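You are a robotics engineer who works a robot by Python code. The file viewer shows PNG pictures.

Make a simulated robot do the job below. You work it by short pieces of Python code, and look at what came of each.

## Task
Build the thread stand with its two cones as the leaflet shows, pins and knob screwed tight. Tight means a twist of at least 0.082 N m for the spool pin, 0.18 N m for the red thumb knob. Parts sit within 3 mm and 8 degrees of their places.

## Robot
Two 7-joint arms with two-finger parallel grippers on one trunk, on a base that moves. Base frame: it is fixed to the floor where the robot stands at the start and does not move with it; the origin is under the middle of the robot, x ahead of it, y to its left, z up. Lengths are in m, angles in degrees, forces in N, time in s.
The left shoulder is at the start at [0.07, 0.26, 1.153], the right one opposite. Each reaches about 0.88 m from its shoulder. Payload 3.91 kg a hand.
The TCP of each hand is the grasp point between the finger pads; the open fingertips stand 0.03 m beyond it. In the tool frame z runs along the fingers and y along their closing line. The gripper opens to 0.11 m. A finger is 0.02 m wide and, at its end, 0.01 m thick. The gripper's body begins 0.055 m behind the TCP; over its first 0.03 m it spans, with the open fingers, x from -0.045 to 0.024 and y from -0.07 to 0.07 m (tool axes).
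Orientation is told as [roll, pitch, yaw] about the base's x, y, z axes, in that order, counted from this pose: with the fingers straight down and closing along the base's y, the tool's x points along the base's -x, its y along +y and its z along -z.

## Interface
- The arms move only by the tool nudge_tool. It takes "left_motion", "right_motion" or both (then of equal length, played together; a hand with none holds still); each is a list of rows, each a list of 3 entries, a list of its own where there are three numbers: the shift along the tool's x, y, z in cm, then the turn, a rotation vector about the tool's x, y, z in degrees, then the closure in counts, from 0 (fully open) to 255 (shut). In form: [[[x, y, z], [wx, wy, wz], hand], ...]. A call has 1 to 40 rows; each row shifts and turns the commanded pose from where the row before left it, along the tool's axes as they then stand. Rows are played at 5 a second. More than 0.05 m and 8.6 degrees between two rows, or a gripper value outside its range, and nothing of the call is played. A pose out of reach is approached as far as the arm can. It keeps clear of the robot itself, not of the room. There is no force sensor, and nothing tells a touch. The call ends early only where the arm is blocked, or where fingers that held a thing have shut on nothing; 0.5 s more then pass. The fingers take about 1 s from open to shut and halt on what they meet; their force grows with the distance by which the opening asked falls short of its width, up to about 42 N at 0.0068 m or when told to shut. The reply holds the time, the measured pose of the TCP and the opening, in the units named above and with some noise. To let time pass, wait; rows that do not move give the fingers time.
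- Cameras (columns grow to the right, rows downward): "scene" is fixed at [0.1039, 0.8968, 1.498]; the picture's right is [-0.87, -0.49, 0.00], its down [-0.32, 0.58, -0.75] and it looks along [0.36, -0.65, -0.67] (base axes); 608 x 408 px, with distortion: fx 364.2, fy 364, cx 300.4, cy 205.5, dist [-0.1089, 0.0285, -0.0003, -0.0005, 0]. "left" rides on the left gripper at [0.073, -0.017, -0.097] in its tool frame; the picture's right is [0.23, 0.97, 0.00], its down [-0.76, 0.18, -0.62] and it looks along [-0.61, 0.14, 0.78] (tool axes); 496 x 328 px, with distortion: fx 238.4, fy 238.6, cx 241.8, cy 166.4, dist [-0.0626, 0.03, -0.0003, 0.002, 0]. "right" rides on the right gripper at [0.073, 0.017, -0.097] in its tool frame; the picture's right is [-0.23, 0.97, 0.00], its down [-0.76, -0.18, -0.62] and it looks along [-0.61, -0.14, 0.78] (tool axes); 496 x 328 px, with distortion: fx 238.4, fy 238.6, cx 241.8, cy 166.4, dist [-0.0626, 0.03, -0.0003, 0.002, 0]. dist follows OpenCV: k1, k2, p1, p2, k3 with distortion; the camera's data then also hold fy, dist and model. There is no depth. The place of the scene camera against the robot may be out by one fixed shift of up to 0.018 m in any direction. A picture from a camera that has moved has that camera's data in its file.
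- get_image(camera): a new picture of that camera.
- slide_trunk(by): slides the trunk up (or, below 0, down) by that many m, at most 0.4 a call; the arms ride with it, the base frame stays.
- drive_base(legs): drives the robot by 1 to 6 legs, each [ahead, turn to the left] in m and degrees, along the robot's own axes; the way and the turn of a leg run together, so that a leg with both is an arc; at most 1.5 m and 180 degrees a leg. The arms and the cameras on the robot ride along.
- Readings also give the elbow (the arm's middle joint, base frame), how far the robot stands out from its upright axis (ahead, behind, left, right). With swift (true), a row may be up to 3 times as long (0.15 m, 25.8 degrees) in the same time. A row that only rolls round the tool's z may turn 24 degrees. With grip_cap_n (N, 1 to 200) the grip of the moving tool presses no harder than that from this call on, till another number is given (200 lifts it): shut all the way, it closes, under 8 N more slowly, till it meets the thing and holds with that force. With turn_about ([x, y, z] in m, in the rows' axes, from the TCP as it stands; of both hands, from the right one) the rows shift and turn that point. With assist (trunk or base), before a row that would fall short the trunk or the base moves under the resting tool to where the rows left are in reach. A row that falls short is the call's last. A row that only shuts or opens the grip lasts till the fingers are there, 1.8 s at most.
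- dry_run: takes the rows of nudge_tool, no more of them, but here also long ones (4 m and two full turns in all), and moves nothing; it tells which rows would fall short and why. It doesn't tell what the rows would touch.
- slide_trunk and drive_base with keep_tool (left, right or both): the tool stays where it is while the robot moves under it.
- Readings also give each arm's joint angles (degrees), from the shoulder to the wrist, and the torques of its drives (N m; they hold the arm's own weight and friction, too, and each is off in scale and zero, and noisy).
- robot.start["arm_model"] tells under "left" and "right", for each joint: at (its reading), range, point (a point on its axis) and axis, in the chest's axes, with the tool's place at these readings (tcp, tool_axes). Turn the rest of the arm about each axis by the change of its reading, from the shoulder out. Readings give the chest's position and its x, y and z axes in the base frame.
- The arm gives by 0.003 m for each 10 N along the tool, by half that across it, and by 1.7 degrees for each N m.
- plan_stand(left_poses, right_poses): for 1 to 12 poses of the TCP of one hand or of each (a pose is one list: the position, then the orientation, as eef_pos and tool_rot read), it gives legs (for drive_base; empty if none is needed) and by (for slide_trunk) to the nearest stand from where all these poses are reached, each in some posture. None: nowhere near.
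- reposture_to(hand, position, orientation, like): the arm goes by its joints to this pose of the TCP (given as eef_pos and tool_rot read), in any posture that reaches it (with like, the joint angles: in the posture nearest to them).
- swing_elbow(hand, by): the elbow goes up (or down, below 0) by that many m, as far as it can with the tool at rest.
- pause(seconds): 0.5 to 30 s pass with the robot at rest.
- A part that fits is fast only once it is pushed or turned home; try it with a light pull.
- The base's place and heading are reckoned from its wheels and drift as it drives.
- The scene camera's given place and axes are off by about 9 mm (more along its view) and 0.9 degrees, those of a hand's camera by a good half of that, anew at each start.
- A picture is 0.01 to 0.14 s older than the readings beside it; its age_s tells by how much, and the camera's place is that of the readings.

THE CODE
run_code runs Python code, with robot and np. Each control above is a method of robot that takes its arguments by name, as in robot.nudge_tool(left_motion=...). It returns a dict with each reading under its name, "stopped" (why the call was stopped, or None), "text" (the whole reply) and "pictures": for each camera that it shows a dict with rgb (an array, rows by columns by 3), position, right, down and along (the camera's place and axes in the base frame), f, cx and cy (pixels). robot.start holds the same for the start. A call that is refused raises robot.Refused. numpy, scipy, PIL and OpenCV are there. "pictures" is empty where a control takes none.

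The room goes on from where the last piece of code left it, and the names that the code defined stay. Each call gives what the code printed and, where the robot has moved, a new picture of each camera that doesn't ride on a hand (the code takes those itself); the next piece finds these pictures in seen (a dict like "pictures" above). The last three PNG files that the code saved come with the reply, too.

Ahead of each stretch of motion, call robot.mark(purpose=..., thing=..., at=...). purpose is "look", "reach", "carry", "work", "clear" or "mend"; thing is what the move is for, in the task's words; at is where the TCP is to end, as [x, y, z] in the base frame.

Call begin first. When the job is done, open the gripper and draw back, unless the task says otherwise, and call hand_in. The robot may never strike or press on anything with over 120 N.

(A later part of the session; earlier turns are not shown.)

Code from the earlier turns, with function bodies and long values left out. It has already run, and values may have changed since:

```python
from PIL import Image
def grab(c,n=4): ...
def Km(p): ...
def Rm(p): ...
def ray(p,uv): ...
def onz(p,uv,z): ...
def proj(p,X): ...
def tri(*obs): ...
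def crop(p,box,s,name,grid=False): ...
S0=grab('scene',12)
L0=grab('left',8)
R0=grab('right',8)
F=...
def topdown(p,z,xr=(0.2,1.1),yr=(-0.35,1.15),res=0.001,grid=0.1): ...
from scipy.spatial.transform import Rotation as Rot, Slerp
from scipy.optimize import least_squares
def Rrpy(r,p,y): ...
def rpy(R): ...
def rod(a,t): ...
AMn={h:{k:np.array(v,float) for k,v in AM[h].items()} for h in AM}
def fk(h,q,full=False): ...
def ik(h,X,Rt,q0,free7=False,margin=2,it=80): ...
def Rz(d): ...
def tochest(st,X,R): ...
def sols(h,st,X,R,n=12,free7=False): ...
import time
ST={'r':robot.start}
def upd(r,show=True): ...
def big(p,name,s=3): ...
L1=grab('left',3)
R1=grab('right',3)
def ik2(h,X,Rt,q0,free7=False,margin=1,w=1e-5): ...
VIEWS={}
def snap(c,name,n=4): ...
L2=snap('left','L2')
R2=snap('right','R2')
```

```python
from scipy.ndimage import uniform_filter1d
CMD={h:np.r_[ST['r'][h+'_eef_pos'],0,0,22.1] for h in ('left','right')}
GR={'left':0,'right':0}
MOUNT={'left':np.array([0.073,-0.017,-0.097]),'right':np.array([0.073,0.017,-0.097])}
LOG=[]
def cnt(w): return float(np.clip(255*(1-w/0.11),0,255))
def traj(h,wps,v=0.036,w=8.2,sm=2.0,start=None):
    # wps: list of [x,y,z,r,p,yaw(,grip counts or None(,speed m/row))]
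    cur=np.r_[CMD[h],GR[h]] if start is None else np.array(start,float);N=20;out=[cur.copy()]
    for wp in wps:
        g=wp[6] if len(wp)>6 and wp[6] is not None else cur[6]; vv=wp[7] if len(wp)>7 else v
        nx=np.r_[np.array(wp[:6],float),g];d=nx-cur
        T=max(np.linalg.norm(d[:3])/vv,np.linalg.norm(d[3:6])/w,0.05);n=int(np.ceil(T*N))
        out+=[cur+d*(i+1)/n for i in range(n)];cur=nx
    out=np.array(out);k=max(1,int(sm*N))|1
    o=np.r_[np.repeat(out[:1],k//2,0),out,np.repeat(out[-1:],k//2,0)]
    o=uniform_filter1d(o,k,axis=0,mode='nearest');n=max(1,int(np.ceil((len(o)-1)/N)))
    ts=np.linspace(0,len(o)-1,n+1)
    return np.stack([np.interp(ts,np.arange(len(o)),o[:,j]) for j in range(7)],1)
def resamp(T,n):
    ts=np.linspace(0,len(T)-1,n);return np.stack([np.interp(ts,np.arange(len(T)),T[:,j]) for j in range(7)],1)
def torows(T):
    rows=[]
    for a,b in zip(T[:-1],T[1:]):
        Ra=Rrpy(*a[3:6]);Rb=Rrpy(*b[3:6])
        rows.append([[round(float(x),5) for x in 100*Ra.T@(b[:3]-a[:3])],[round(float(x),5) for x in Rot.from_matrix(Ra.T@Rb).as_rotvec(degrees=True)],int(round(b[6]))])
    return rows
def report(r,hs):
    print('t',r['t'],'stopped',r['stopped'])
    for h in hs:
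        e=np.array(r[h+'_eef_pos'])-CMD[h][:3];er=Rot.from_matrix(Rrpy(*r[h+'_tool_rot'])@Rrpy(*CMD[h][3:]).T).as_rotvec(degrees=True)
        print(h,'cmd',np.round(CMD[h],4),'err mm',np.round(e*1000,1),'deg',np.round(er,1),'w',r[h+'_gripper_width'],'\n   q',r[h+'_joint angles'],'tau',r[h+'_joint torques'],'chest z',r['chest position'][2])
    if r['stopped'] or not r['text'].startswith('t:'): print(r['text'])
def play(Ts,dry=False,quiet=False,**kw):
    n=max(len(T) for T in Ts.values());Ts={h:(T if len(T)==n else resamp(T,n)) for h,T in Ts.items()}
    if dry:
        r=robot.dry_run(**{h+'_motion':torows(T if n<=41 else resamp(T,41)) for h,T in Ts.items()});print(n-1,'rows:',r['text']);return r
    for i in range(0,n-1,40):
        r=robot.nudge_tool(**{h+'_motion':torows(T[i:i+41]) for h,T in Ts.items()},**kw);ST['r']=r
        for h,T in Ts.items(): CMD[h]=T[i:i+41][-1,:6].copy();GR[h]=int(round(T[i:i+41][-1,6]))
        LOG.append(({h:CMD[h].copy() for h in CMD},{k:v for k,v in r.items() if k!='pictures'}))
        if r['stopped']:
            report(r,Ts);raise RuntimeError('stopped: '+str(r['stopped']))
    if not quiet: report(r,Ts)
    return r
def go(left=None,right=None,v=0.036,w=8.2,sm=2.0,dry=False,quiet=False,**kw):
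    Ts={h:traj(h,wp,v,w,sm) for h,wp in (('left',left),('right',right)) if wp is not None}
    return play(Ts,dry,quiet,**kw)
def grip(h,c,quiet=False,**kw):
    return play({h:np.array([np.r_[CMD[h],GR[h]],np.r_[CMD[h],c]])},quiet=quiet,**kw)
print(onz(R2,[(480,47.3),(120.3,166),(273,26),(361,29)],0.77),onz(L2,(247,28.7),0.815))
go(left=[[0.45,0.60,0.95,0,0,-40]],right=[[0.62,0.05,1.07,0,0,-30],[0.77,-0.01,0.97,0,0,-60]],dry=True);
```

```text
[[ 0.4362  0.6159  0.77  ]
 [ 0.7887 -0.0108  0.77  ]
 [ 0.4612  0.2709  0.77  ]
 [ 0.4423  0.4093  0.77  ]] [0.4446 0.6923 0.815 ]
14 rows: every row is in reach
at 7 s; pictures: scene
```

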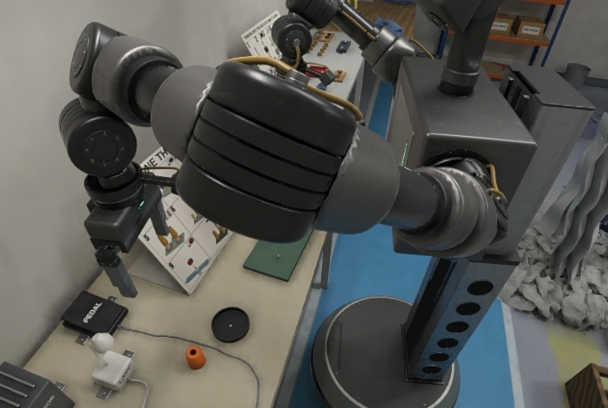

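```python
robot.mark(purpose='reach',thing='black dishes',at=[0.436,0.605,0.795])
go(left=[[0.44,0.615,0.99,0,0,-45]],right=[[0.575,0.045,1.0,0,0,-20]])
L3=snap('left','L3');R3=snap('right','R3')
big(L3,'a.png');big(R3,'b.png')
```

```text
t 9.8 stopped None
left cmd [  0.44    0.615   0.99    0.      0.    -45.   ] err mm [ 1.2 -0.1  0.3] deg [ 0.1 -0.  -0. ] w 0.1102 
   q [126.8, 35.7, -125.8, 116.7, -65.9, 20.5, 98.8] tau [22.91, -3.03, 7.87, -3.23, -0.24, -0.02, 0.1] chest z 1.1526
right cmd [  0.575   0.045   1.      0.      0.    -20.   ] err mm [ 1.2 -0.8  1.5] deg [ 0.   0.  -0.1] w 0.1102 
   q [131.4, 46.3, -120.7, 136.8, -70.5, 19.4, -141.6] tau [16.24, -6.09, 7.39, -2.79, 0.32, 0.01, 0.03] chest z 1.1526
at 10 s; pictures: scene, a.png, b.png
```

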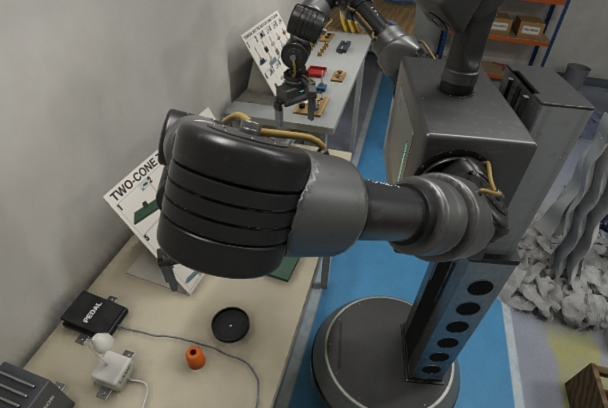

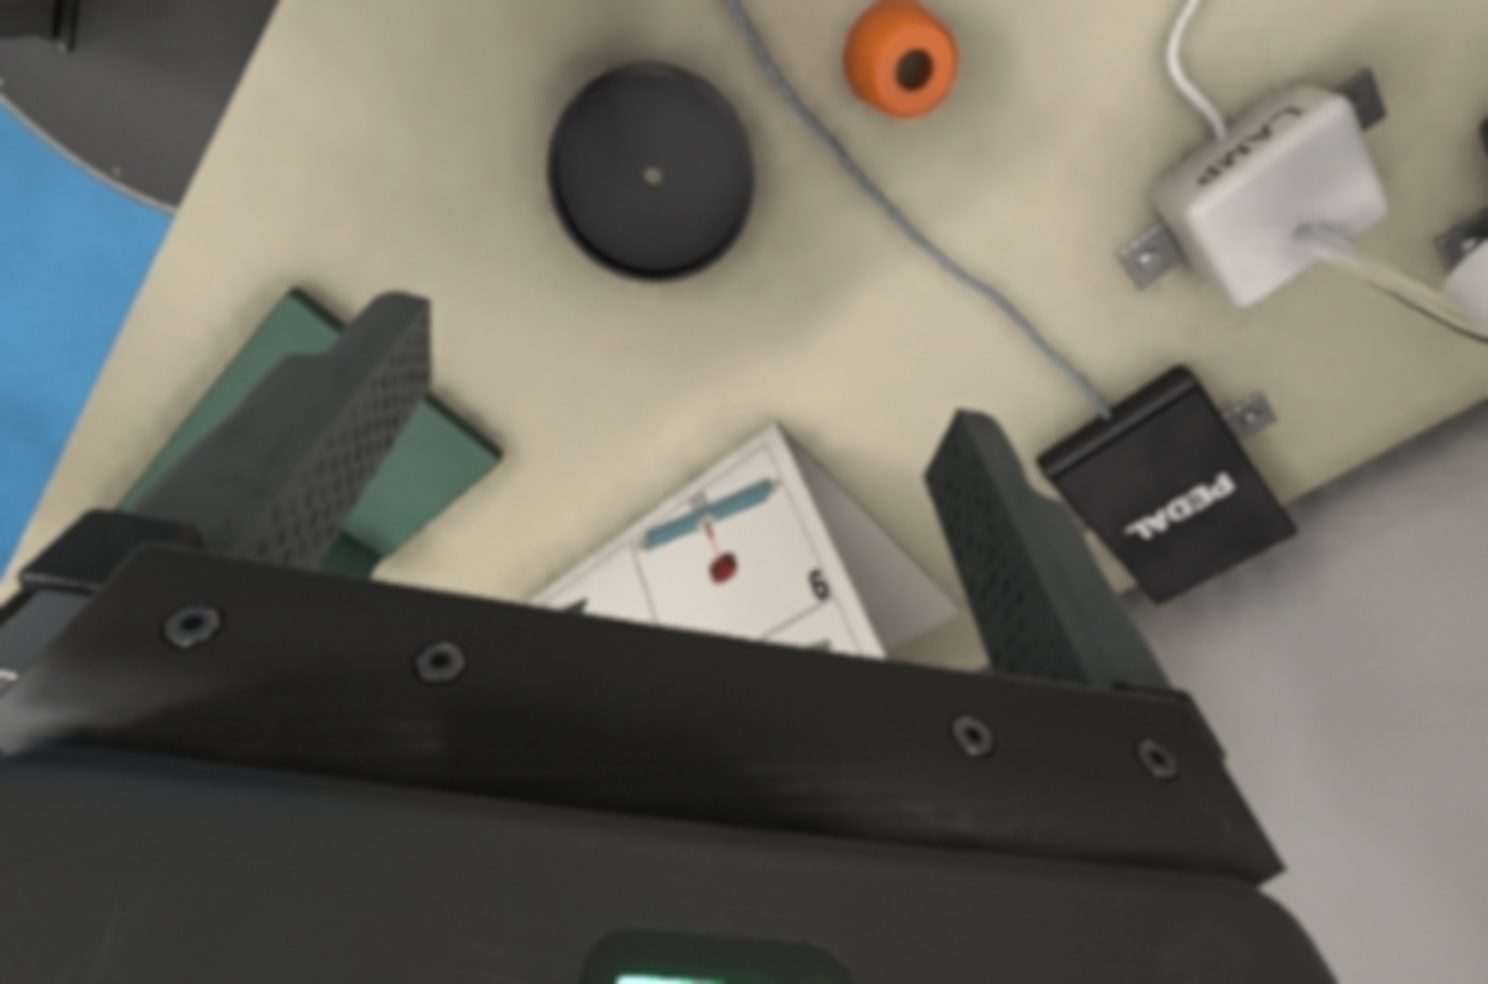

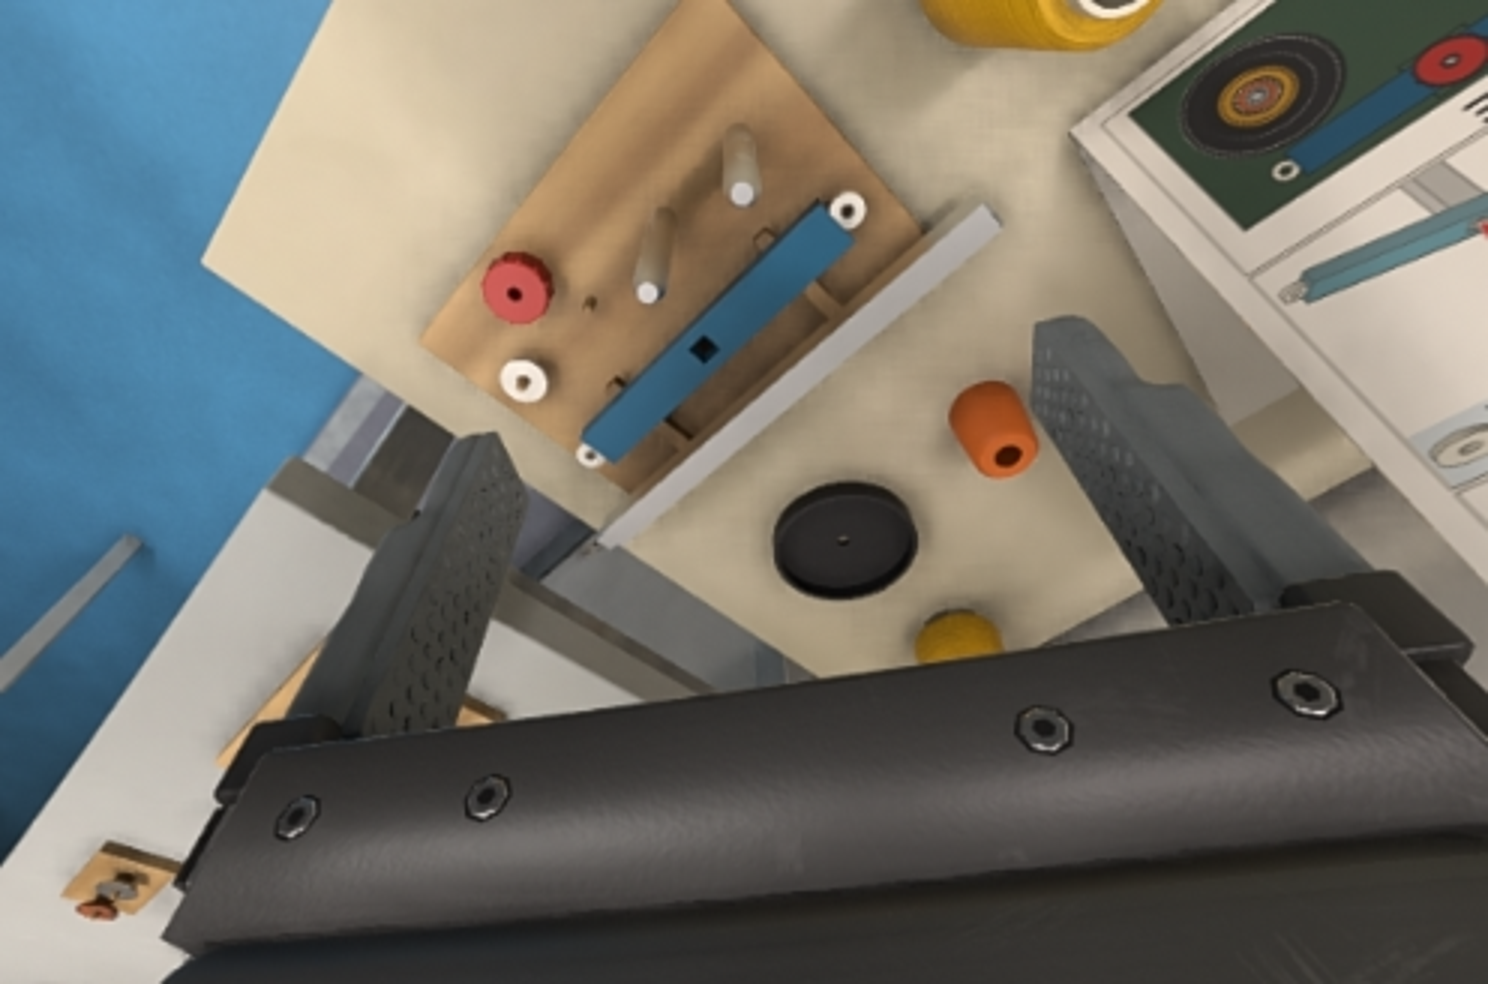

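```python
from PIL import ImageDraw
def ortho(A):
    U,S,Vt=np.linalg.svd(np.array(A));return U@Vt
RC={'left':ortho([[0.2268,0.974,0],[-0.7612,0.1773,-0.6238],[-0.6075,0.1415,0.7816]]),'right':ortho([[-0.2268,0.974,0],[-0.7612,-0.1773,-0.6238],[-0.6075,-0.1415,0.7816]])}
HE={'left':np.zeros(6),'right':np.zeros(6)}
def toolcam(p,he=None):
    h=p['cam'];he=HE[h] if he is None else he
    q=dict(p);q['position']=MOUNT[h]+he[:3];A=RC[h]@Rot.from_rotvec(he[3:6]).as_matrix().T
    q['right'],q['down'],q['along']=A;return q
def cropim(p,box,s,grid=10,pts=None,lines=None,gain=1,gamma=1):
    box=tuple(int(round(b)) for b in box);x0,y0,x1,y1=box
    a=np.clip(255*(p['rgbf']*gain/255)**gamma,0,255).astype(np.uint8)
    im=Image.fromarray(a).crop(box).resize(((x1-x0)*s,(y1-y0)*s),Image.BICUBIC);d=ImageDraw.Draw(im)
    T=lambda u:((u[0]-x0+.5)*s,(u[1]-y0+.5)*s)
    if grid:
        gx=range((x0+grid-1)//grid*grid,x1,grid);gy=range((y0+grid-1)//grid*grid,y1,grid)
        for x in gx:
            X=T((x,0))[0];d.line([X,0,X,6],fill=(255,0,255));d.text((X+2,4),str(x),fill=(255,0,255))
            for y in gy:
                Y=T((0,y))[1];d.point([(X,Y),(X+1,Y),(X,Y+1),(X-1,Y),(X,Y-1)],fill=(255,0,255))
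        for y in gy:
            Y=T((0,y))[1];d.line([0,Y,6,Y],fill=(255,0,255));d.text((8,Y-4),str(y),fill=(255,0,255))
    for L in (lines or []): d.line([T(u) for u in L],fill=(0,255,0))
    for u in (np.array(pts).reshape(-1,2) if pts is not None else []):
        X,Y=T(u);d.line([X-5,Y,X+5,Y],fill=(0,255,255));d.line([X,Y-5,X,Y+5],fill=(0,255,255))
    return im
def sheet(ims,name,cols=None):
    cols=cols or len(ims);W=max(i.width for i in ims)+4;Hh=max(i.height for i in ims)+4
    o=Image.new('RGB',(W*cols,Hh*((len(ims)+cols-1)//cols)))
    for k,i in enumerate(ims): o.paste(i,(k%cols*W,k//cols*Hh))
    o.save(name)
def fingerlines(p,he=None):
    q=toolcam(p,he);w=p['w']/2;Ls=[]
    for s in(-1,1):
        Ls.append(proj(q,[[.01,s*w,-.03],[.01,s*w,0],[.01,s*w,.03],[-.01,s*w,.03],[-.01,s*w,0],[-.01,s*w,-.03]]))
        Ls.append(proj(q,[[.01,s*w,.03],[.01,s*(w+.01),.03]]))
    Ls.append(proj(q,[[.024,y,-.055] for y in np.linspace(-.07,.07,15)]))
    return Ls
sheet([cropim(R2,(105,135,195,250),8,lines=fingerlines(R2),gamma=.7),cropim(R2,(335,98,425,213),8,lines=fingerlines(R2),gamma=.7)],'a.png')
sheet([cropim(L2,(65,88,155,203),8,lines=fingerlines(L2),gamma=.7),cropim(L3,(298,125,388,240),8,lines=fingerlines(L2),gamma=.7)],'b.png')
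```

```text
at 10 s; pictures: a.png, b.png
```

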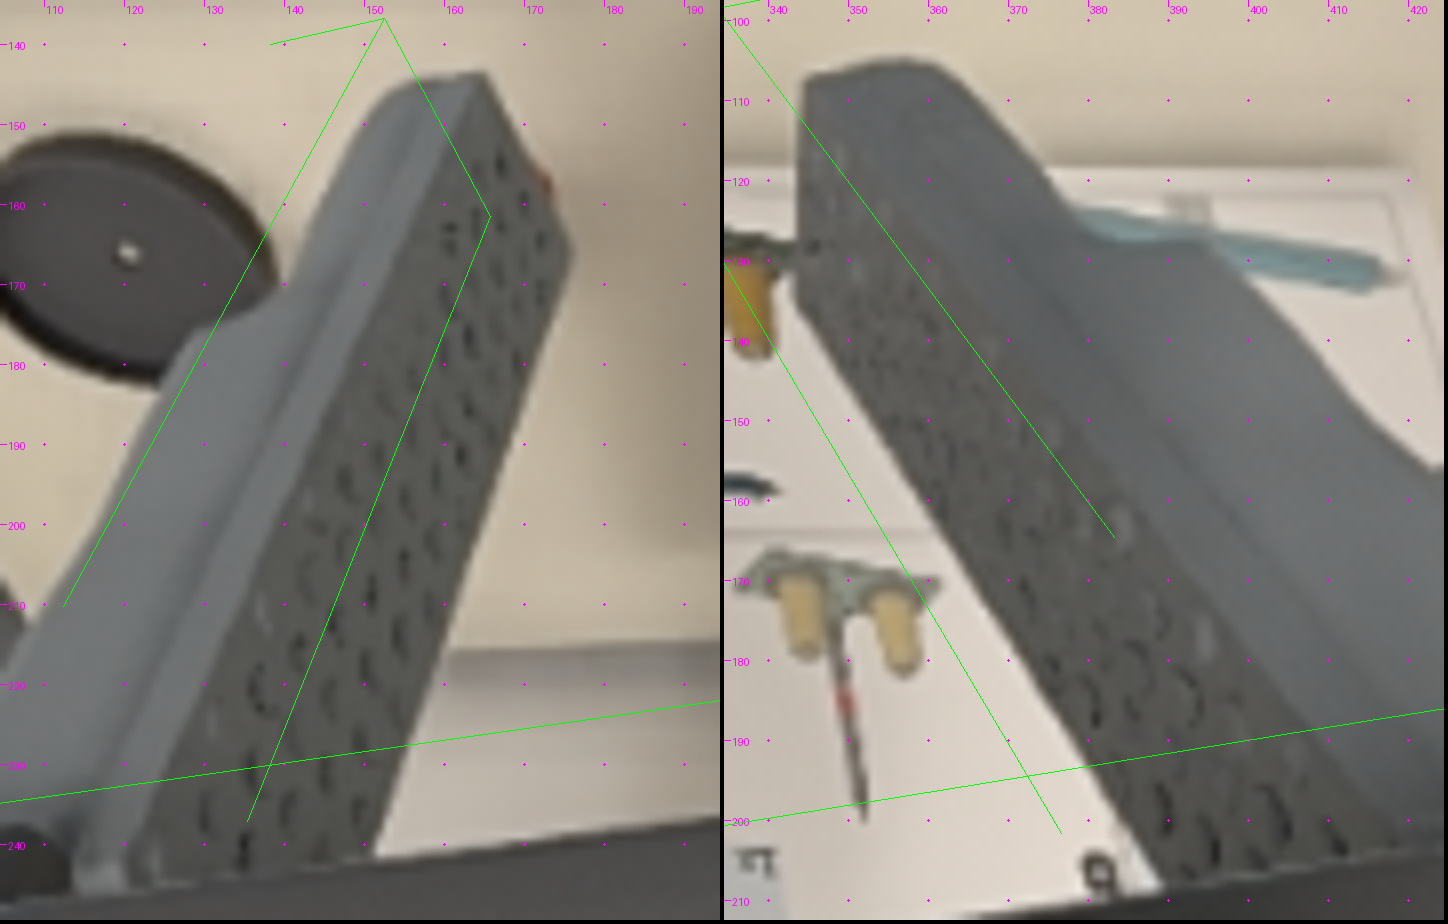

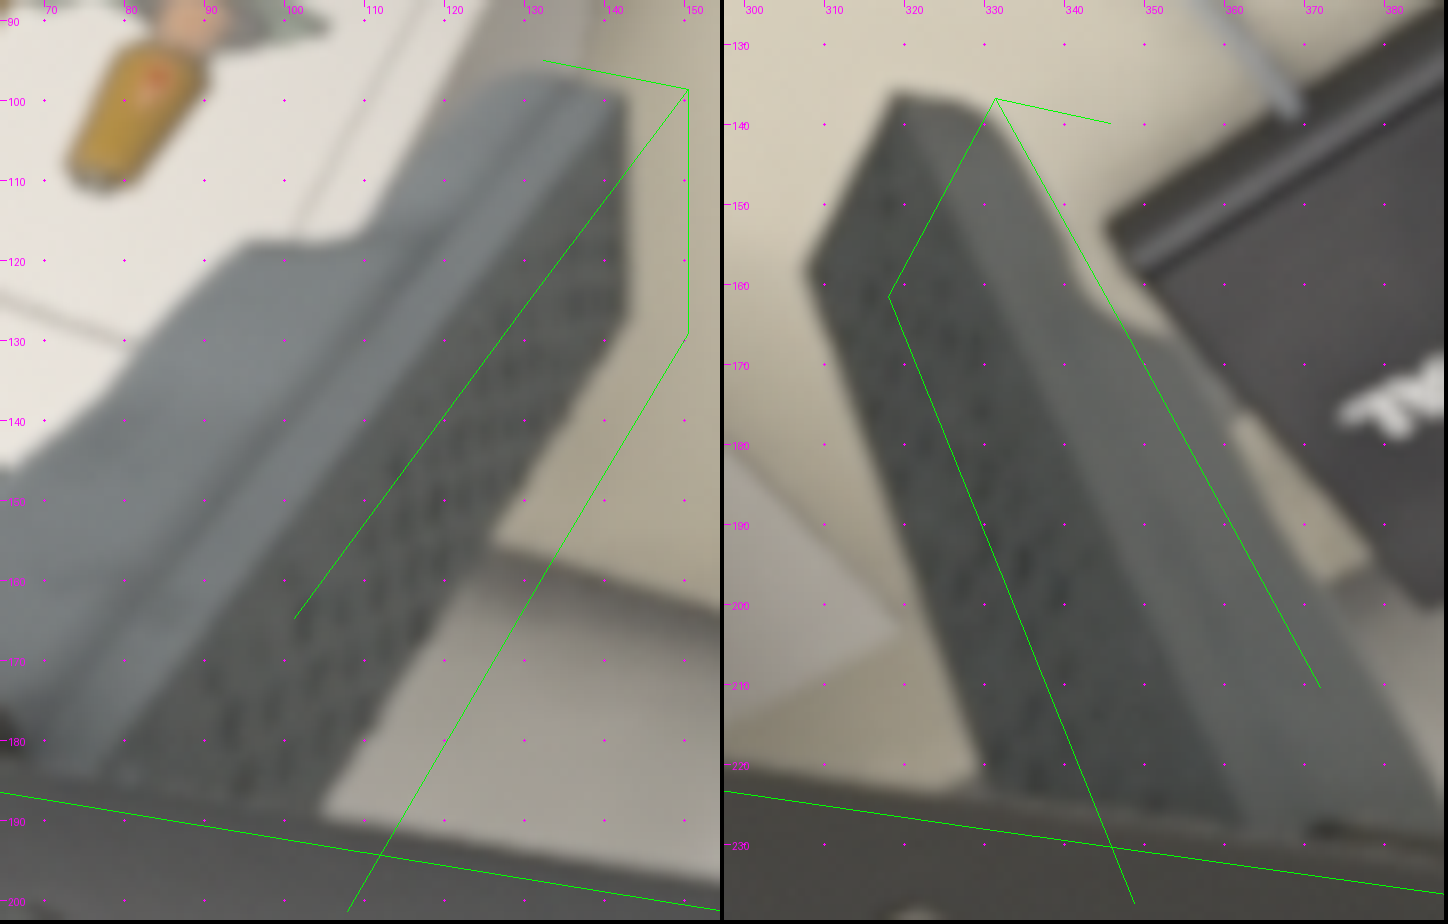

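```python
from scipy.sparse import lil_matrix
def c3(x,y): return (x/3-.5+1/6,y/3-.5+1/6)
def pj(p,Xc):
    x=Xc[:,0]/Xc[:,2];y=Xc[:,1]/Xc[:,2];r2=x*x+y*y;k1,k2,p1,p2,k3=p['dist'];f=1+k1*r2+k2*r2*r2
    return np.c_[(x*f+2*p1*x*y+p2*(r2+2*x*x))*p['f']+p['cx'],(y*f+p1*(r2+2*y*y)+2*p2*x*y)*p['fy']+p['cy']]
for n,p,c,t,ro in [('L0',L0,'left',robot.start['left_eef_pos'],robot.start['left_tool_rot']),('R0',R0,'right',robot.start['right_eef_pos'],robot.start['right_tool_rot']),('R1',R1,'right',[0.3484,0.4487,1.0959],[0,0.1,62.6])]:
    p.update(cam=c,tcp=np.array(t),rot=np.array(ro),w=0.1102,pre=True);VIEWS[n]=p
S0['cam']='scene';VIEWS['S0']=S0
def toolpose0(p):
    h=p['cam'];Ra=Rrpy(*p['rot']);Rb=Rm(p).T@RC[h];R=ortho(Ra+Rb)
    return (p['tcp']+p['position']-R@MOUNT[h])/2,R
OBS={}
def add(v,d,s3=True):
    for k,uv in d.items(): OBS[(v,k)]=(np.array(c3(*uv[:2]) if s3 else uv[:2],float),uv[2] if len(uv)>2 else 0.5)
add('R2',dict(knob=(195,194),washer=(166,248),pinA_top=(361,273),pinB_top=(272,282),arm_hole=(318,323),eyeL=(457,311),eyeR=(189,330),cone_top=(576,318),dishR_hole=(362,499),dishL_hole=(1441,143),studR_top=(820,79),studL_top=(1089,89),base_farR=(707,219),base_farL=(1131,234),socket=(941,211),board_nr=(91,155),leaf_BR=(611,355),leaf_BL=(1265,356),lf_cone=(684,409),lf_knob=(744,454),lf_eye=(667,454)))
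add('R3',dict(knob=(515,293),washer=(523,381),pinA_top=(742,193),pinB_top=(648,292),arm_hole=(704,349),eyeL=(848,210),eyeR=(590,456),dishR_hole=(843,540),holderR_top=(1009,455),table_corner=(202,262),board_nr=(419,343),leaf_BR=(1070,131),lf_cone=(1258,95),lf_knob=(1451,61),lf_eye=(1285,171)))
add('L2',dict(holderL_top=(742,87),leaf_BL=(444,133),lf_k9=(293,155),lampscrew=(704,326),pedscrew=(648,465)))
add('L3',dict(holderL_top=(913,70),leaf_BL=(775,422),lf_k9=(723,568),lampscrew=(1147,259),pedscrew=(1249,415),dishL_hole=(652,176),base_farL=(500,459),base_nearL=(291,292)))
add('R1',dict(holderL_top=(865,537),dishL_hole=(787,404),leaf_BL=(630,488),studL_top=(532,163),socket=(352,171),base_farL=(550,315),base_nearL=(676,152)))
add('L0',dict(lf_cone=(459,272),lf_knob=(514,319),lf_k9=(996,322),lampscrew=(1309,339),eyeL=(206,145)))
add('R0',dict(eyeR=(840,526),lf_knob=(1384,485),board_nr=(766,419)))
for k,o in F.items():
    if k in('mast_end','mast_tip'):continue
    for p,uv in o:
        n='S0' if p is S0 else 'L0' if p is L0 else 'R0';add(n,{k:uv},False)
add('S0',dict(studL_top=(277.2,253),base_nearL=(287.2,279.2),board_nr=(323.5,151.5)),False)
FIN={'right':dict(c=[(165.2,143.2),(176.3,165.8),(344.3,107),(343.2,135.3)],e=[(151.3,241.3),(389,208.2)],s=[c3(297,817),c3(487,797),c3(1043,728),c3(1306,693)]),
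     'left':dict(c=[(143,99.3),(143.3,127.6),(318.7,135.7),(307.3,158.3)],e=[(104.3,189.3),(330,223.5)],s=[c3(191,625),c3(439,663),c3(972,735),c3(1156,759)])}
PT={};DV={};GEO=np.array([.0093,.03,.024,-.062,.02,.04]);DRIFT=np.zeros(3)
def rv(v):
    t=np.linalg.norm(v);return np.eye(3) if t<1e-12 else rod(v/t,t)
def campose(p,he,dv,drift=None):
    if p['cam']=='scene': return p['position']+dv[:3],Rm(p)@rv(dv[3:]).T
    if 'tp' not in p: p['tp']=toolpose0(p)
    X,R=p['tp'];h=p['cam'];X=X+dv[:3];R=rv(dv[3:])@R
    if p.get('pre'):
        A=rv(np.array([0,0,drift[2]]));X=A@X+np.r_[drift[:2],0];R=A@R
    return X+R@(MOUNT[h]+he[:3]),RC[h]@rv(he[3:]).T@R.T
def cam(v):
    p=VIEWS[v];q=dict(p);o,A=campose(p,HE.get(p['cam']),DV.get('S0' if p['cam']=='scene' else v,np.zeros(6)),DRIFT)
    q['position']=o;q['right'],q['down'],q['along']=A;return q
SAMEZ=[('dishL_hole','dishR_hole'),('studL_top','studR_top'),('pinA_top','pinB_top'),('holderL_top','holderR_top'),('base_farL','base_farR'),('base_farL','base_nearL'),('base_farL','base_nearR'),('eyeL','eyeR')]
SAMEXY=[]
def BA(show=None,thr=1.2):
    global GEO,DRIFT
    from collections import Counter
    cn=Counter(k for v,k in OBS);ks=[k for k in cn if cn[k]>=2];vs=sorted({v for v,k in OBS if k in ks})
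    for k in ks:
        if k not in PT: PT[k]=tri(*[(cam(v),OBS[(v,kk)][0]) for v,kk in OBS if kk==k])[0]
    x0=np.r_[HE['left'],HE['right'],GEO,DRIFT,np.concatenate([DV.get(v,np.zeros(6)) for v in vs]),np.concatenate([PT[k] for k in ks])]
    ov=21;op=ov+6*len(vs)
    per={v:[k for k in ks if (v,k) in OBS] for v in vs}
    dat={v:(np.array([ks.index(k) for k in per[v]]),np.array([OBS[(v,k)][0] for k in per[v]]),np.array([OBS[(v,k)][1] for k in per[v]])) for v in vs}
    def f(x):
        he={'left':x[:6],'right':x[6:12]};a,zt,sx,sz,y1,y2=x[12:18];dr=x[18:21];Pp=x[op:].reshape(-1,3);res=[]
        for h,p in (('left',L2),('right',R2)):
            o=MOUNT[h]+he[h][:3];A=RC[h]@rv(he[h][3:]).T;w=.0551
            uv=pj(p,(np.array([[a,-w,zt],[-a,-w,zt],[a,w,zt],[-a,w,zt],[sx,-y2,sz],[sx,-y1,sz],[sx,y1,sz],[sx,y2,sz],[-a,-w,-.032],[-a,w,-.032]])-o)@A.T)
            res+=[(uv[:4]-FIN[h]['c']).ravel()/.4,(uv[4:8]-FIN[h]['s']).ravel()/.5]
            for i in(0,1):
                d=uv[8+i]-uv[1+2*i];e=FIN[h]['e'][i]-uv[8+i];res.append([(d[0]*e[1]-d[1]*e[0])/np.linalg.norm(d)/.5])
            res+=[he[h][:3]/.004,he[h][3:]/.01]
        res+=[[(a-.0095)/.001,(zt-.03)/.0005],dr/[.005,.005,.01]]
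        for i,v in enumerate(vs):
            p=VIEWS[v];dv=x[ov+6*i:ov+6*i+6];o,A=campose(p,he.get(p['cam']),dv,dr);idx,uv,sg=dat[v]
            res.append(((pj(p,(Pp[idx]-o)@A.T)-uv)/sg[:,None]).ravel())
            res.append(dv/([.015]*3+[.02]*3 if p['cam']=='scene' else [.003,.003,.0006,.0012,.0012,.005] if v=='R1' else [.0006]*3+[.0012]*3))
        for a_,b_ in SAMEZ:
            if a_ in ks and b_ in ks: res.append([(Pp[ks.index(a_),2]-Pp[ks.index(b_),2])/.0003])
        for a_,b_ in SAMEXY:
            if a_ in ks and b_ in ks: res.append((Pp[ks.index(a_),:2]-Pp[ks.index(b_),:2])/.0002)
        return np.concatenate(res)
    s=least_squares(f,x0,x_scale=.001,loss='soft_l1',f_scale=2,max_nfev=25,ftol=1e-5);x=s.x
    sd=np.sqrt(np.diag(np.linalg.pinv(s.jac.T@s.jac)))
    HE['left']=x[:6];HE['right']=x[6:12];GEO=x[12:18];DRIFT=x[18:21]
    for i,v in enumerate(vs):DV[v]=x[ov+6*i:ov+6*i+6]
    for i,k in enumerate(ks):PT[k]=x[op+3*i:op+3*i+3]
    print('rms',np.sqrt(np.mean(s.fun**2)),'HE L',np.round(x[:6]*1e3,1),'R',np.round(x[6:12]*1e3,1),'sd',np.round(sd[:12]*1e3,1),'geo',GEO,'drift',DRIFT)
    for i,k in enumerate(ks):
        if show is None or k in show: print(k,PT[k],np.round(sd[op+3*i:op+3*i+3]*1e3,1))
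    for (v,k),(uv,sg) in OBS.items():
        if k in ks:
            e=proj(cam(v),PT[k])-uv
            if np.linalg.norm(e)>thr: print('  res',v,k,np.round(e,1))
t=time.time();BA();print(time.time()-t,{v:np.round(d*1e3,1) for v,d in DV.items()})
```

```text
rms 0.9009008665966101 HE L [ 3.7  4.9 -0.3 -5.8 -7.4 -2.6] R [ 6.1 -6.8  4.5 -1.5 -3.9 -9. ] sd [0.3 0.3 2.3 1.4 2.5 1.6 0.3 0.2 2.3 1.2 2.3 1.4] geo [ 0.0095  0.0335  0.0235 -0.059   0.0247  0.0451] drift [ 0.0031  0.0005 -0.0004]
knob [ 0.5626 -0.0602  0.7934] [1.3 1.3 2.8]
washer [ 0.5987 -0.0893  0.7889] [1.5 1.5 3. ]
pinA_top [0.564  0.0536 0.8592] [1.1 1.  2.5]
pinB_top [0.5746 0.0098 0.8591] [1.2 1.1 2.5]
arm_hole [ 0.6272 -0.0038  0.7992] [1.4 1.2 2.7]
eyeL [0.6073 0.0789 0.7985] [1.3 1.  2.8]
eyeR [ 0.6453 -0.0848  0.7984] [1.6 1.5 2.8]
cone_top [0.5589 0.1611 0.8848] [1.  0.8 2.5]
dishR_hole [ 0.7831 -0.0091  0.7769] [1.9 1.4 2.6]
dishL_hole [0.4317 0.5971 0.7769] [0.9 0.9 2.6]
studR_top [0.4568 0.2589 0.8014] [1.  0.9 2.6]
studL_top [0.4383 0.3874 0.8014] [1.  0.9 2.6]
base_farR [0.5368 0.2162 0.7852] [1.1 0.9 2.5]
base_farL [0.5023 0.4512 0.7852] [1.  0.8 2.5]
socket [0.5023 0.331  0.8185] [1.  0.8 2.8]
board_nr [ 0.558  -0.1239  0.7761] [1.5 1.6 3. ]
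leaf_BR [0.6337 0.1685 0.778 ] [1.3 0.9 2.9]
leaf_BL [0.5608 0.5809 0.7807] [1.1 0.8 2.7]
lf_cone [0.6431 0.2186 0.8136] [1.3 0.9 2.8]
lf_knob [0.653  0.257  0.8385] [1.3 0.9 2.6]
lf_eye [0.6658 0.2149 0.8304] [3.7 2.8 6.1]
holderR_top [0.7444 0.0919 0.8146] [1.7 1.2 2.6]
table_corner [ 0.4739 -0.1849  0.7685] [1.4 1.7 3. ]
holderL_top [0.4431 0.6987 0.8146] [0.9 0.9 2.6]
lf_k9 [0.597  0.528  0.8253] [1.2 0.8 2.7]
lampscrew [0.574  0.7644 0.7788] [1.3 1.3 3. ]
pedscrew [0.7105 0.803  0.7547] [ 9.7  4.5 10.6]
base_nearL [0.3823 0.4334 0.7852] [1.  0.9 2.5]
base_nearR [0.4161 0.1977 0.7851] [1.1 1.1 2.5]
  res R2 lf_eye [1.8 0.2]
  res L2 pedscrew [-0.3  1.3]
  res L0 holderR_top [0.9 0.9]
3.707768201828003 {'L0': array([-0. ,  0.3,  0.4,  0.1, -0. ,  0.9]), 'L2': array([ 1. ,  0.3,  0.3,  0.6, -1.7,  0.2]), 'L3': array([ 1.2,  1.9, -0.2,  0.5, -0.3,  0.4]), 'R0': array([-0. , -0.2, -0.1,  0.2,  0.3, -1.5]), 'R1': array([-1. , -0.6, -0.3, -0.3,  0.1,  0.5]), 'R2': array([ 1.2,  0.2, -0.5, -1. , -1.6,  0.9]), 'R3': array([ 2.6,  2.4, -1.9,  1.5, -0.6,  2.5]), 'S0': array([-5.4, -6.6,  0.3, -7.5,  2.7, -4.9])}
at 10 s; pictures: none, as the robot has not moved
```

```python
import scipy.optimize as so, types
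def gn(f,x0,**kw):
    x=x0.copy()
    for it in range(8):
        r=f(x);J=np.empty((len(r),len(x)))
        for j in range(len(x)):
            y=x.copy();y[j]+=1e-6;J[:,j]=(f(y)-r)/1e-6
        w=np.ones(len(r)) if it==0 else (1+(r/2.5)**2)**-.25
        dx=np.linalg.lstsq(J*w[:,None],-r*w,rcond=None)[0];x+=dx
        if np.abs(dx).max()<5e-5 and it>0:break
    return types.SimpleNamespace(x=x,jac=J*w[:,None],fun=f(x))
_BA=BA
def BA(*a,**k):
    global least_squares
    least_squares=gn
    try:_BA(*a,**k)
    finally: least_squares=so.least_squares
t=time.time();BA();print(time.time()-t,{v:np.round(d*1e3,1) for v,d in DV.items()})
```

```text
rms 0.5234662602171365 HE L [ 3.4  5.1 -4.4 -4.4 -2.7 -0.8] R [ 5.7 -6.4  0.3  0.2  1.8 -6.2] sd [0.3 0.2 0.6 1.2 2.1 1.5 0.3 0.2 0.6 1.1 2.  1.3] geo [ 0.0095  0.0301  0.0232 -0.0628  0.0248  0.0452] drift [ 0.0012  0.0001 -0.0014]
knob [ 0.557  -0.0613  0.8007] [0.9 1.1 1.6]
washer [ 0.5922 -0.0897  0.7971] [1.1 1.2 1.7]
pinA_top [0.56   0.0517 0.8643] [0.7 0.7 1.1]
pinB_top [0.5702 0.0079 0.8643] [0.8 0.8 1.1]
arm_hole [ 0.6223 -0.0059  0.8043] [1.  0.9 1.4]
eyeL [0.6034 0.0762 0.8019] [0.9 0.8 1.4]
eyeR [ 0.6408 -0.0877  0.8019] [1.2 1.2 1.5]
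cone_top [0.5555 0.1589 0.889 ] [0.7 0.7 1. ]
dishR_hole [ 0.7787 -0.0124  0.7799] [1.5 1.1 1.2]
dishL_hole [0.4294 0.5954 0.7799] [0.7 0.7 1.2]
studR_top [0.4535 0.2566 0.8059] [0.7 0.8 1.2]
studL_top [0.4354 0.3854 0.806 ] [0.7 0.7 1.2]
base_farR [0.5332 0.2139 0.7892] [0.8 0.7 1. ]
base_farL [0.4995 0.4493 0.7892] [0.7 0.6 1. ]
socket [0.4991 0.329  0.8233] [0.7 0.6 1.6]
board_nr [ 0.552  -0.1242  0.7842] [1.  1.3 1.7]
leaf_BR [0.6292 0.1659 0.7829] [1.  0.7 1.6]
leaf_BL [0.5586 0.5789 0.7833] [0.8 0.7 1.3]
lf_cone [0.6399 0.2164 0.8163] [1.  0.7 1.5]
lf_knob [0.6498 0.2546 0.8419] [0.9 0.7 1.2]
lf_eye [0.658  0.209  0.8409] [1.5 1.  2.3]
holderR_top [0.7395 0.0889 0.8185] [1.2 0.9 1.1]
table_corner [ 0.4684 -0.1847  0.7771] [1.  1.4 1.8]
holderL_top [0.4411 0.6971 0.8184] [0.7 0.7 1.1]
lf_k9 [0.5948 0.5261 0.8284] [1.  0.7 1.4]
lampscrew [0.5722 0.7625 0.7821] [1.1 1.1 1.9]
pedscrew [0.6911 0.7932 0.7769] [5.2 2.4 5.9]
base_nearL [0.3797 0.4318 0.7892] [0.8 0.8 1. ]
base_nearR [0.4129 0.1958 0.7892] [0.9 1.  1. ]
0.5507309436798096 {'L0': array([-0.1, -0.2,  0.7, -0.6,  0.1,  0.2]), 'L2': array([ 0.4, -0. ,  0.1,  0.1, -0.6,  0.1]), 'L3': array([ 0.1,  0.1,  0.1, -0.1, -0. ,  0. ]), 'R0': array([ 0.2,  0.2,  0.2,  0.6, -0.4, -0.6]), 'R1': array([-1.9,  0.2, -0.1,  0.1,  0. ,  2.4]), 'R2': array([-0.3, -0.5,  0. , -1.5,  0. , -0.3]), 'R3': array([-0.2,  0.3, -1.3,  0. ,  0.6,  1.2]), 'S0': array([ -0.8,  -0.8,  -1.2, -17.3,   7.4, -10.8])}
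at 10 s; pictures: none, as the robot has not moved
```

```python
print('cone2',onz(cam('S0'),(221.5,118.7),0.889),onz(cam('R3'),c3(958,645),0.79))
wl=[[0.4294,0.5954,0.87,0,0,-65]]
wr=[[0.70,0.0,0.98,0,0,-65],[0.7787,-0.0124,0.94,0,0,-90],[0.7787,-0.0124,0.89,0,0,-90]]
r=go(left=wl,right=wr,dry=True)
if 'every row' in r['text']:
    go(left=wl,right=wr)
    L4=snap('left','L4');R4=snap('right','R4')
    big(L4,'a.png');big(R4,'b.png')
```

```text
cone2 [0.8916 0.009  0.889 ] [0.8943 0.0117 0.79  ]
12 rows: every row is in reach
t 12.5 stopped None
left cmd [  0.4294   0.5954   0.87     0.       0.     -65.    ] err mm [0.7 1.4 0.1] deg [0.1 0.2 0.3] w 0.1102 
   q [109.6, 34.9, -125.4, 118.6, -61.9, 3.3, 82.5] tau [23.47, -1.64, 7.5, 0.23, -0.07, -0.13, 0.1] chest z 1.1535
right cmd [  0.7787  -0.0124   0.89     0.       0.     -90.    ] err mm [-0.1 -0.4  0.6] deg [0.3 0.  0.1] w 0.1102 
   q [110.3, 45.6, -128.1, 87.0, -67.2, 15.3, -118.2] tau [22.92, -3.32, 8.54, -2.18, 0.29, -0.15, -0.06] chest z 1.1535
at 13 s; pictures: scene, a.png, b.png
```

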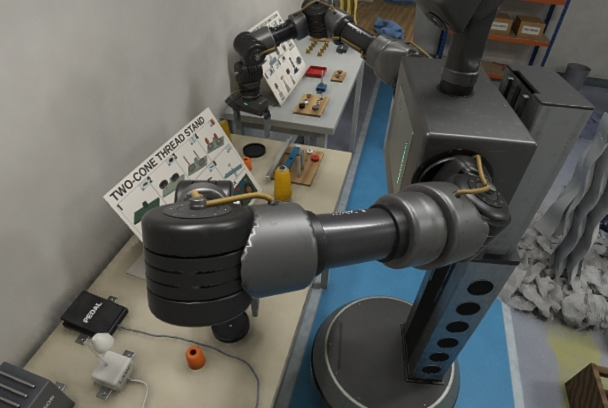

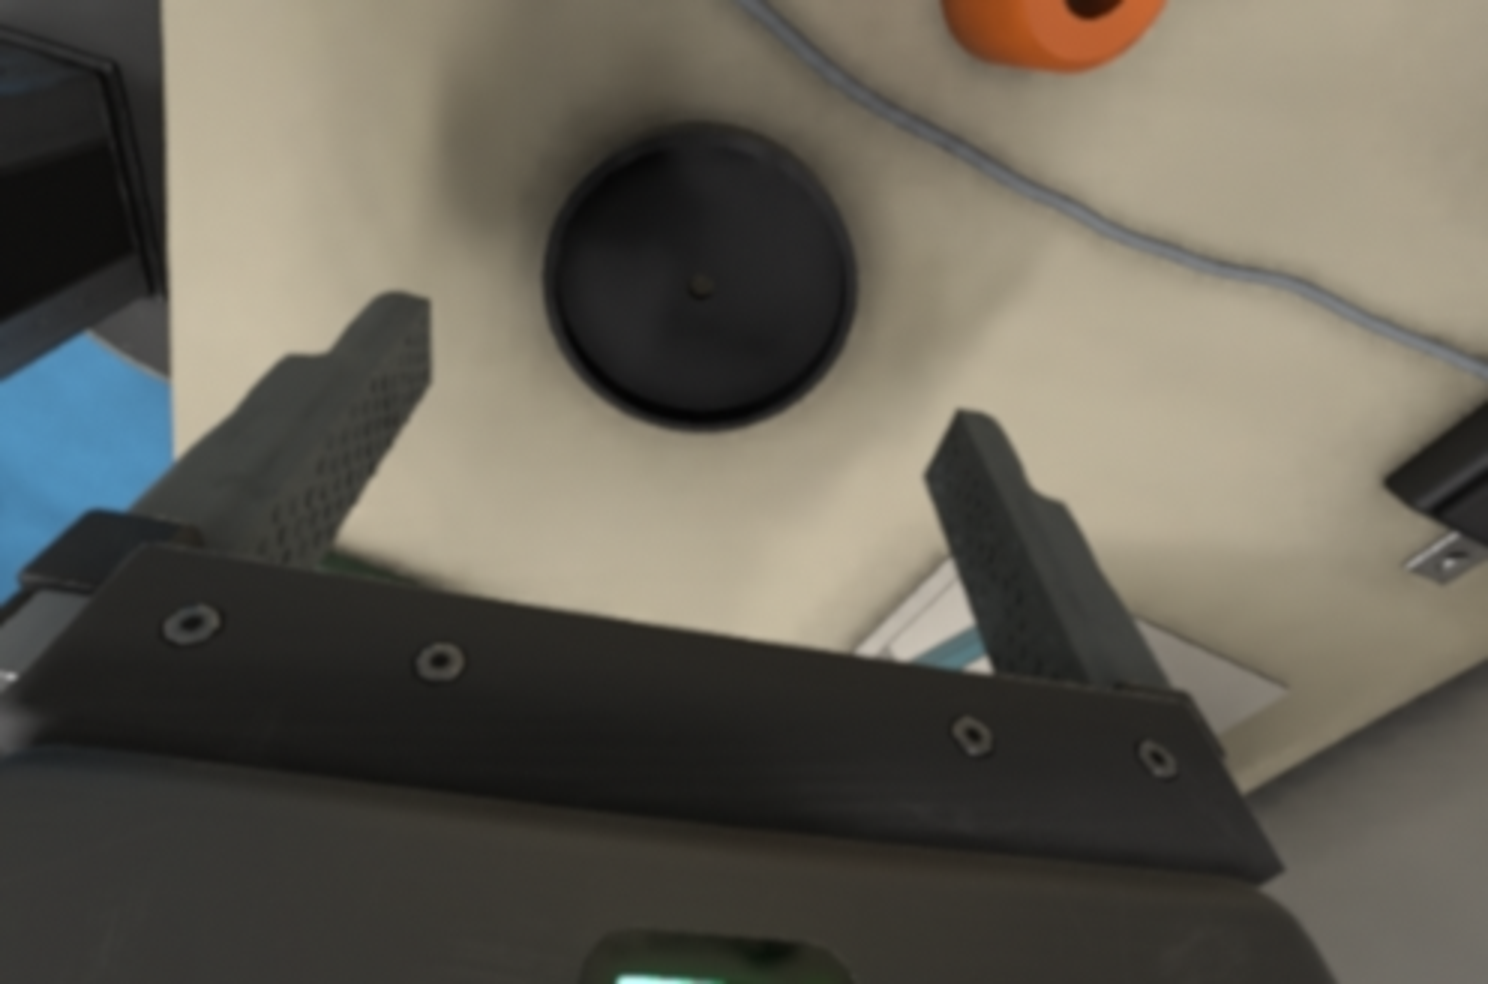

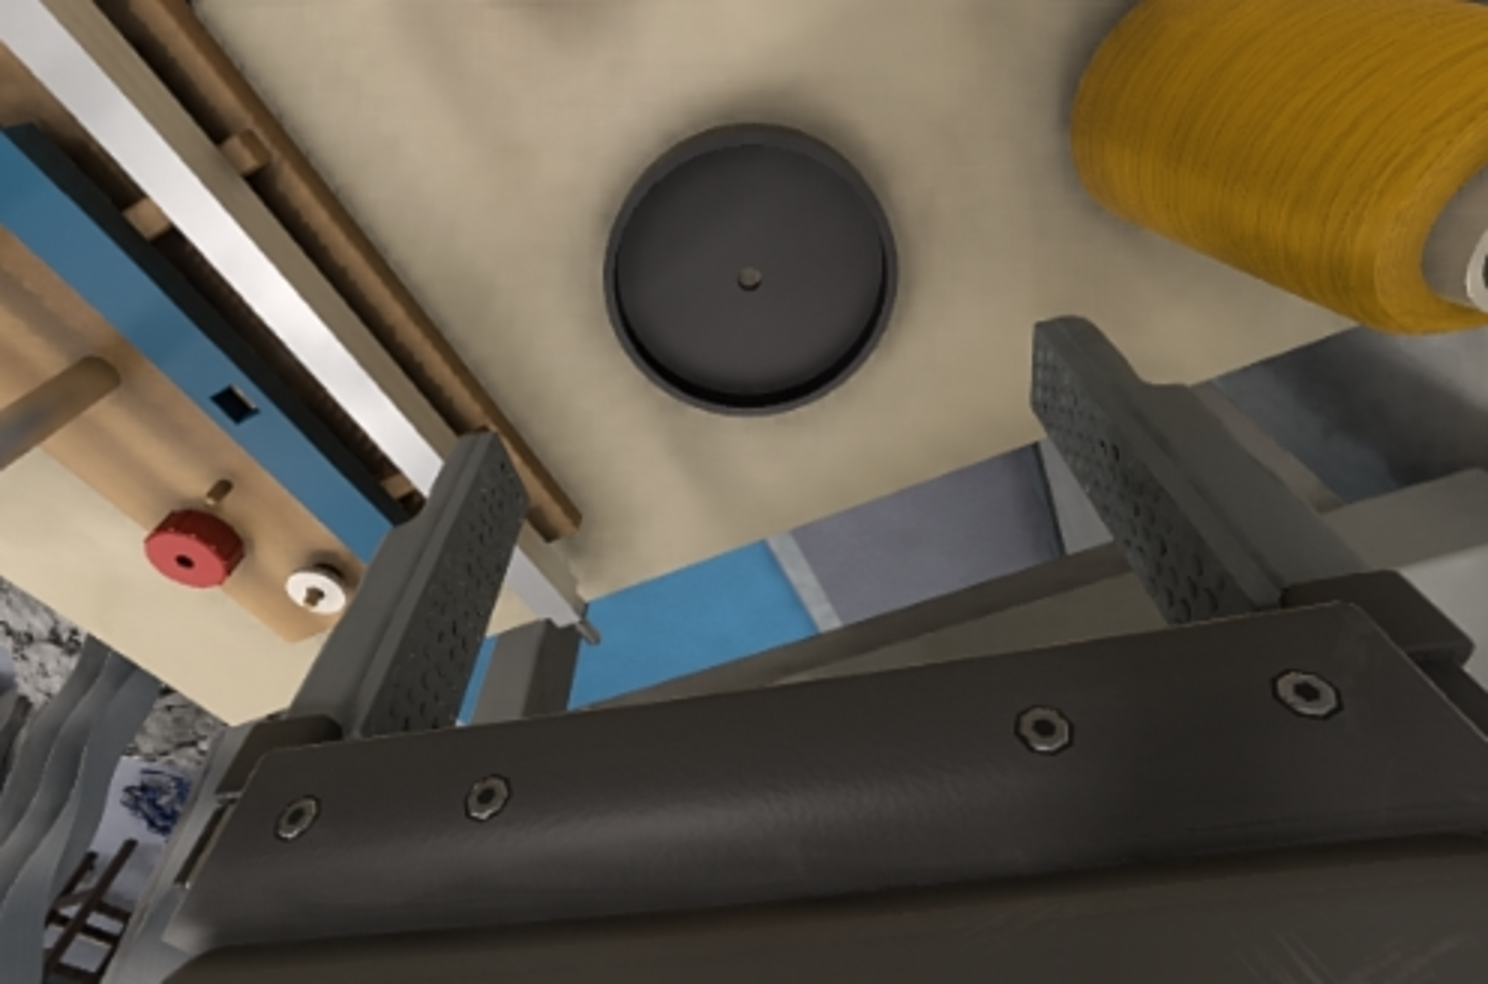

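```python
add('L4',dict(dishL_hole=(700,286)))
add('R4',dict(dishR_hole=(749,277),knob=(184,561),arm_hole=(234,403),washer=(314,593,1.0)))
BA(show=['dishL_hole','dishR_hole','studL_top','studR_top','knob','washer','arm_hole','base_farL','table_corner'])
def circ(c,r,n=72):
    t=np.linspace(0,2*np.pi,n+1);return np.array(c)+r*np.c_[np.cos(t),np.sin(t),0*t]
ims=[]
for v,k in(('L4','dishL_hole'),('R4','dishR_hole')):
    q=cam(v);c=PT[k];u=proj(q,c)
    ims.append(cropim(q,(u[0]-60,u[1]-60,u[0]+60,u[1]+60),7,gamma=.6,lines=[proj(q,circ(c+[0,0,dz],r_)) for dz,r_ in((-.0015,.0425),(.0085,.0425),(.0015,.0035))]))
sheet(ims,'a.png')
cropim(R4,(35,150,215,230),8,gamma=.7).save('b.png')
```

```text
rms 0.5132453428436295 HE L [ 3.3  5.1 -4.5 -4.1 -2.2 -0.3] R [ 5.6 -6.4  0.2  0.2  2.8 -5.9] sd [0.3 0.2 0.6 1.2 1.8 1.4 0.2 0.2 0.6 1.  1.7 1.2] geo [ 0.0095  0.0301  0.0232 -0.0629  0.0248  0.0452] drift [ 0.0011  0.0001 -0.0014]
knob [ 0.5564 -0.0613  0.8012] [0.7 0.6 0.9]
washer [ 0.5916 -0.0896  0.7976] [0.7 0.8 1.1]
arm_hole [ 0.6215 -0.0058  0.8051] [0.6 0.5 0.9]
dishR_hole [ 0.7782 -0.0128  0.7798] [0.7 0.7 0.9]
dishL_hole [0.4292 0.5954 0.7798] [0.5 0.5 0.9]
studR_top [0.4533 0.2565 0.806 ] [0.6 0.7 1.1]
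studL_top [0.4352 0.3853 0.806 ] [0.6 0.7 1.1]
base_farL [0.4992 0.4492 0.7893] [0.6 0.6 0.9]
table_corner [ 0.4679 -0.1846  0.7775] [0.8 1.2 1.7]
at 13 s; pictures: a.png, b.png
```

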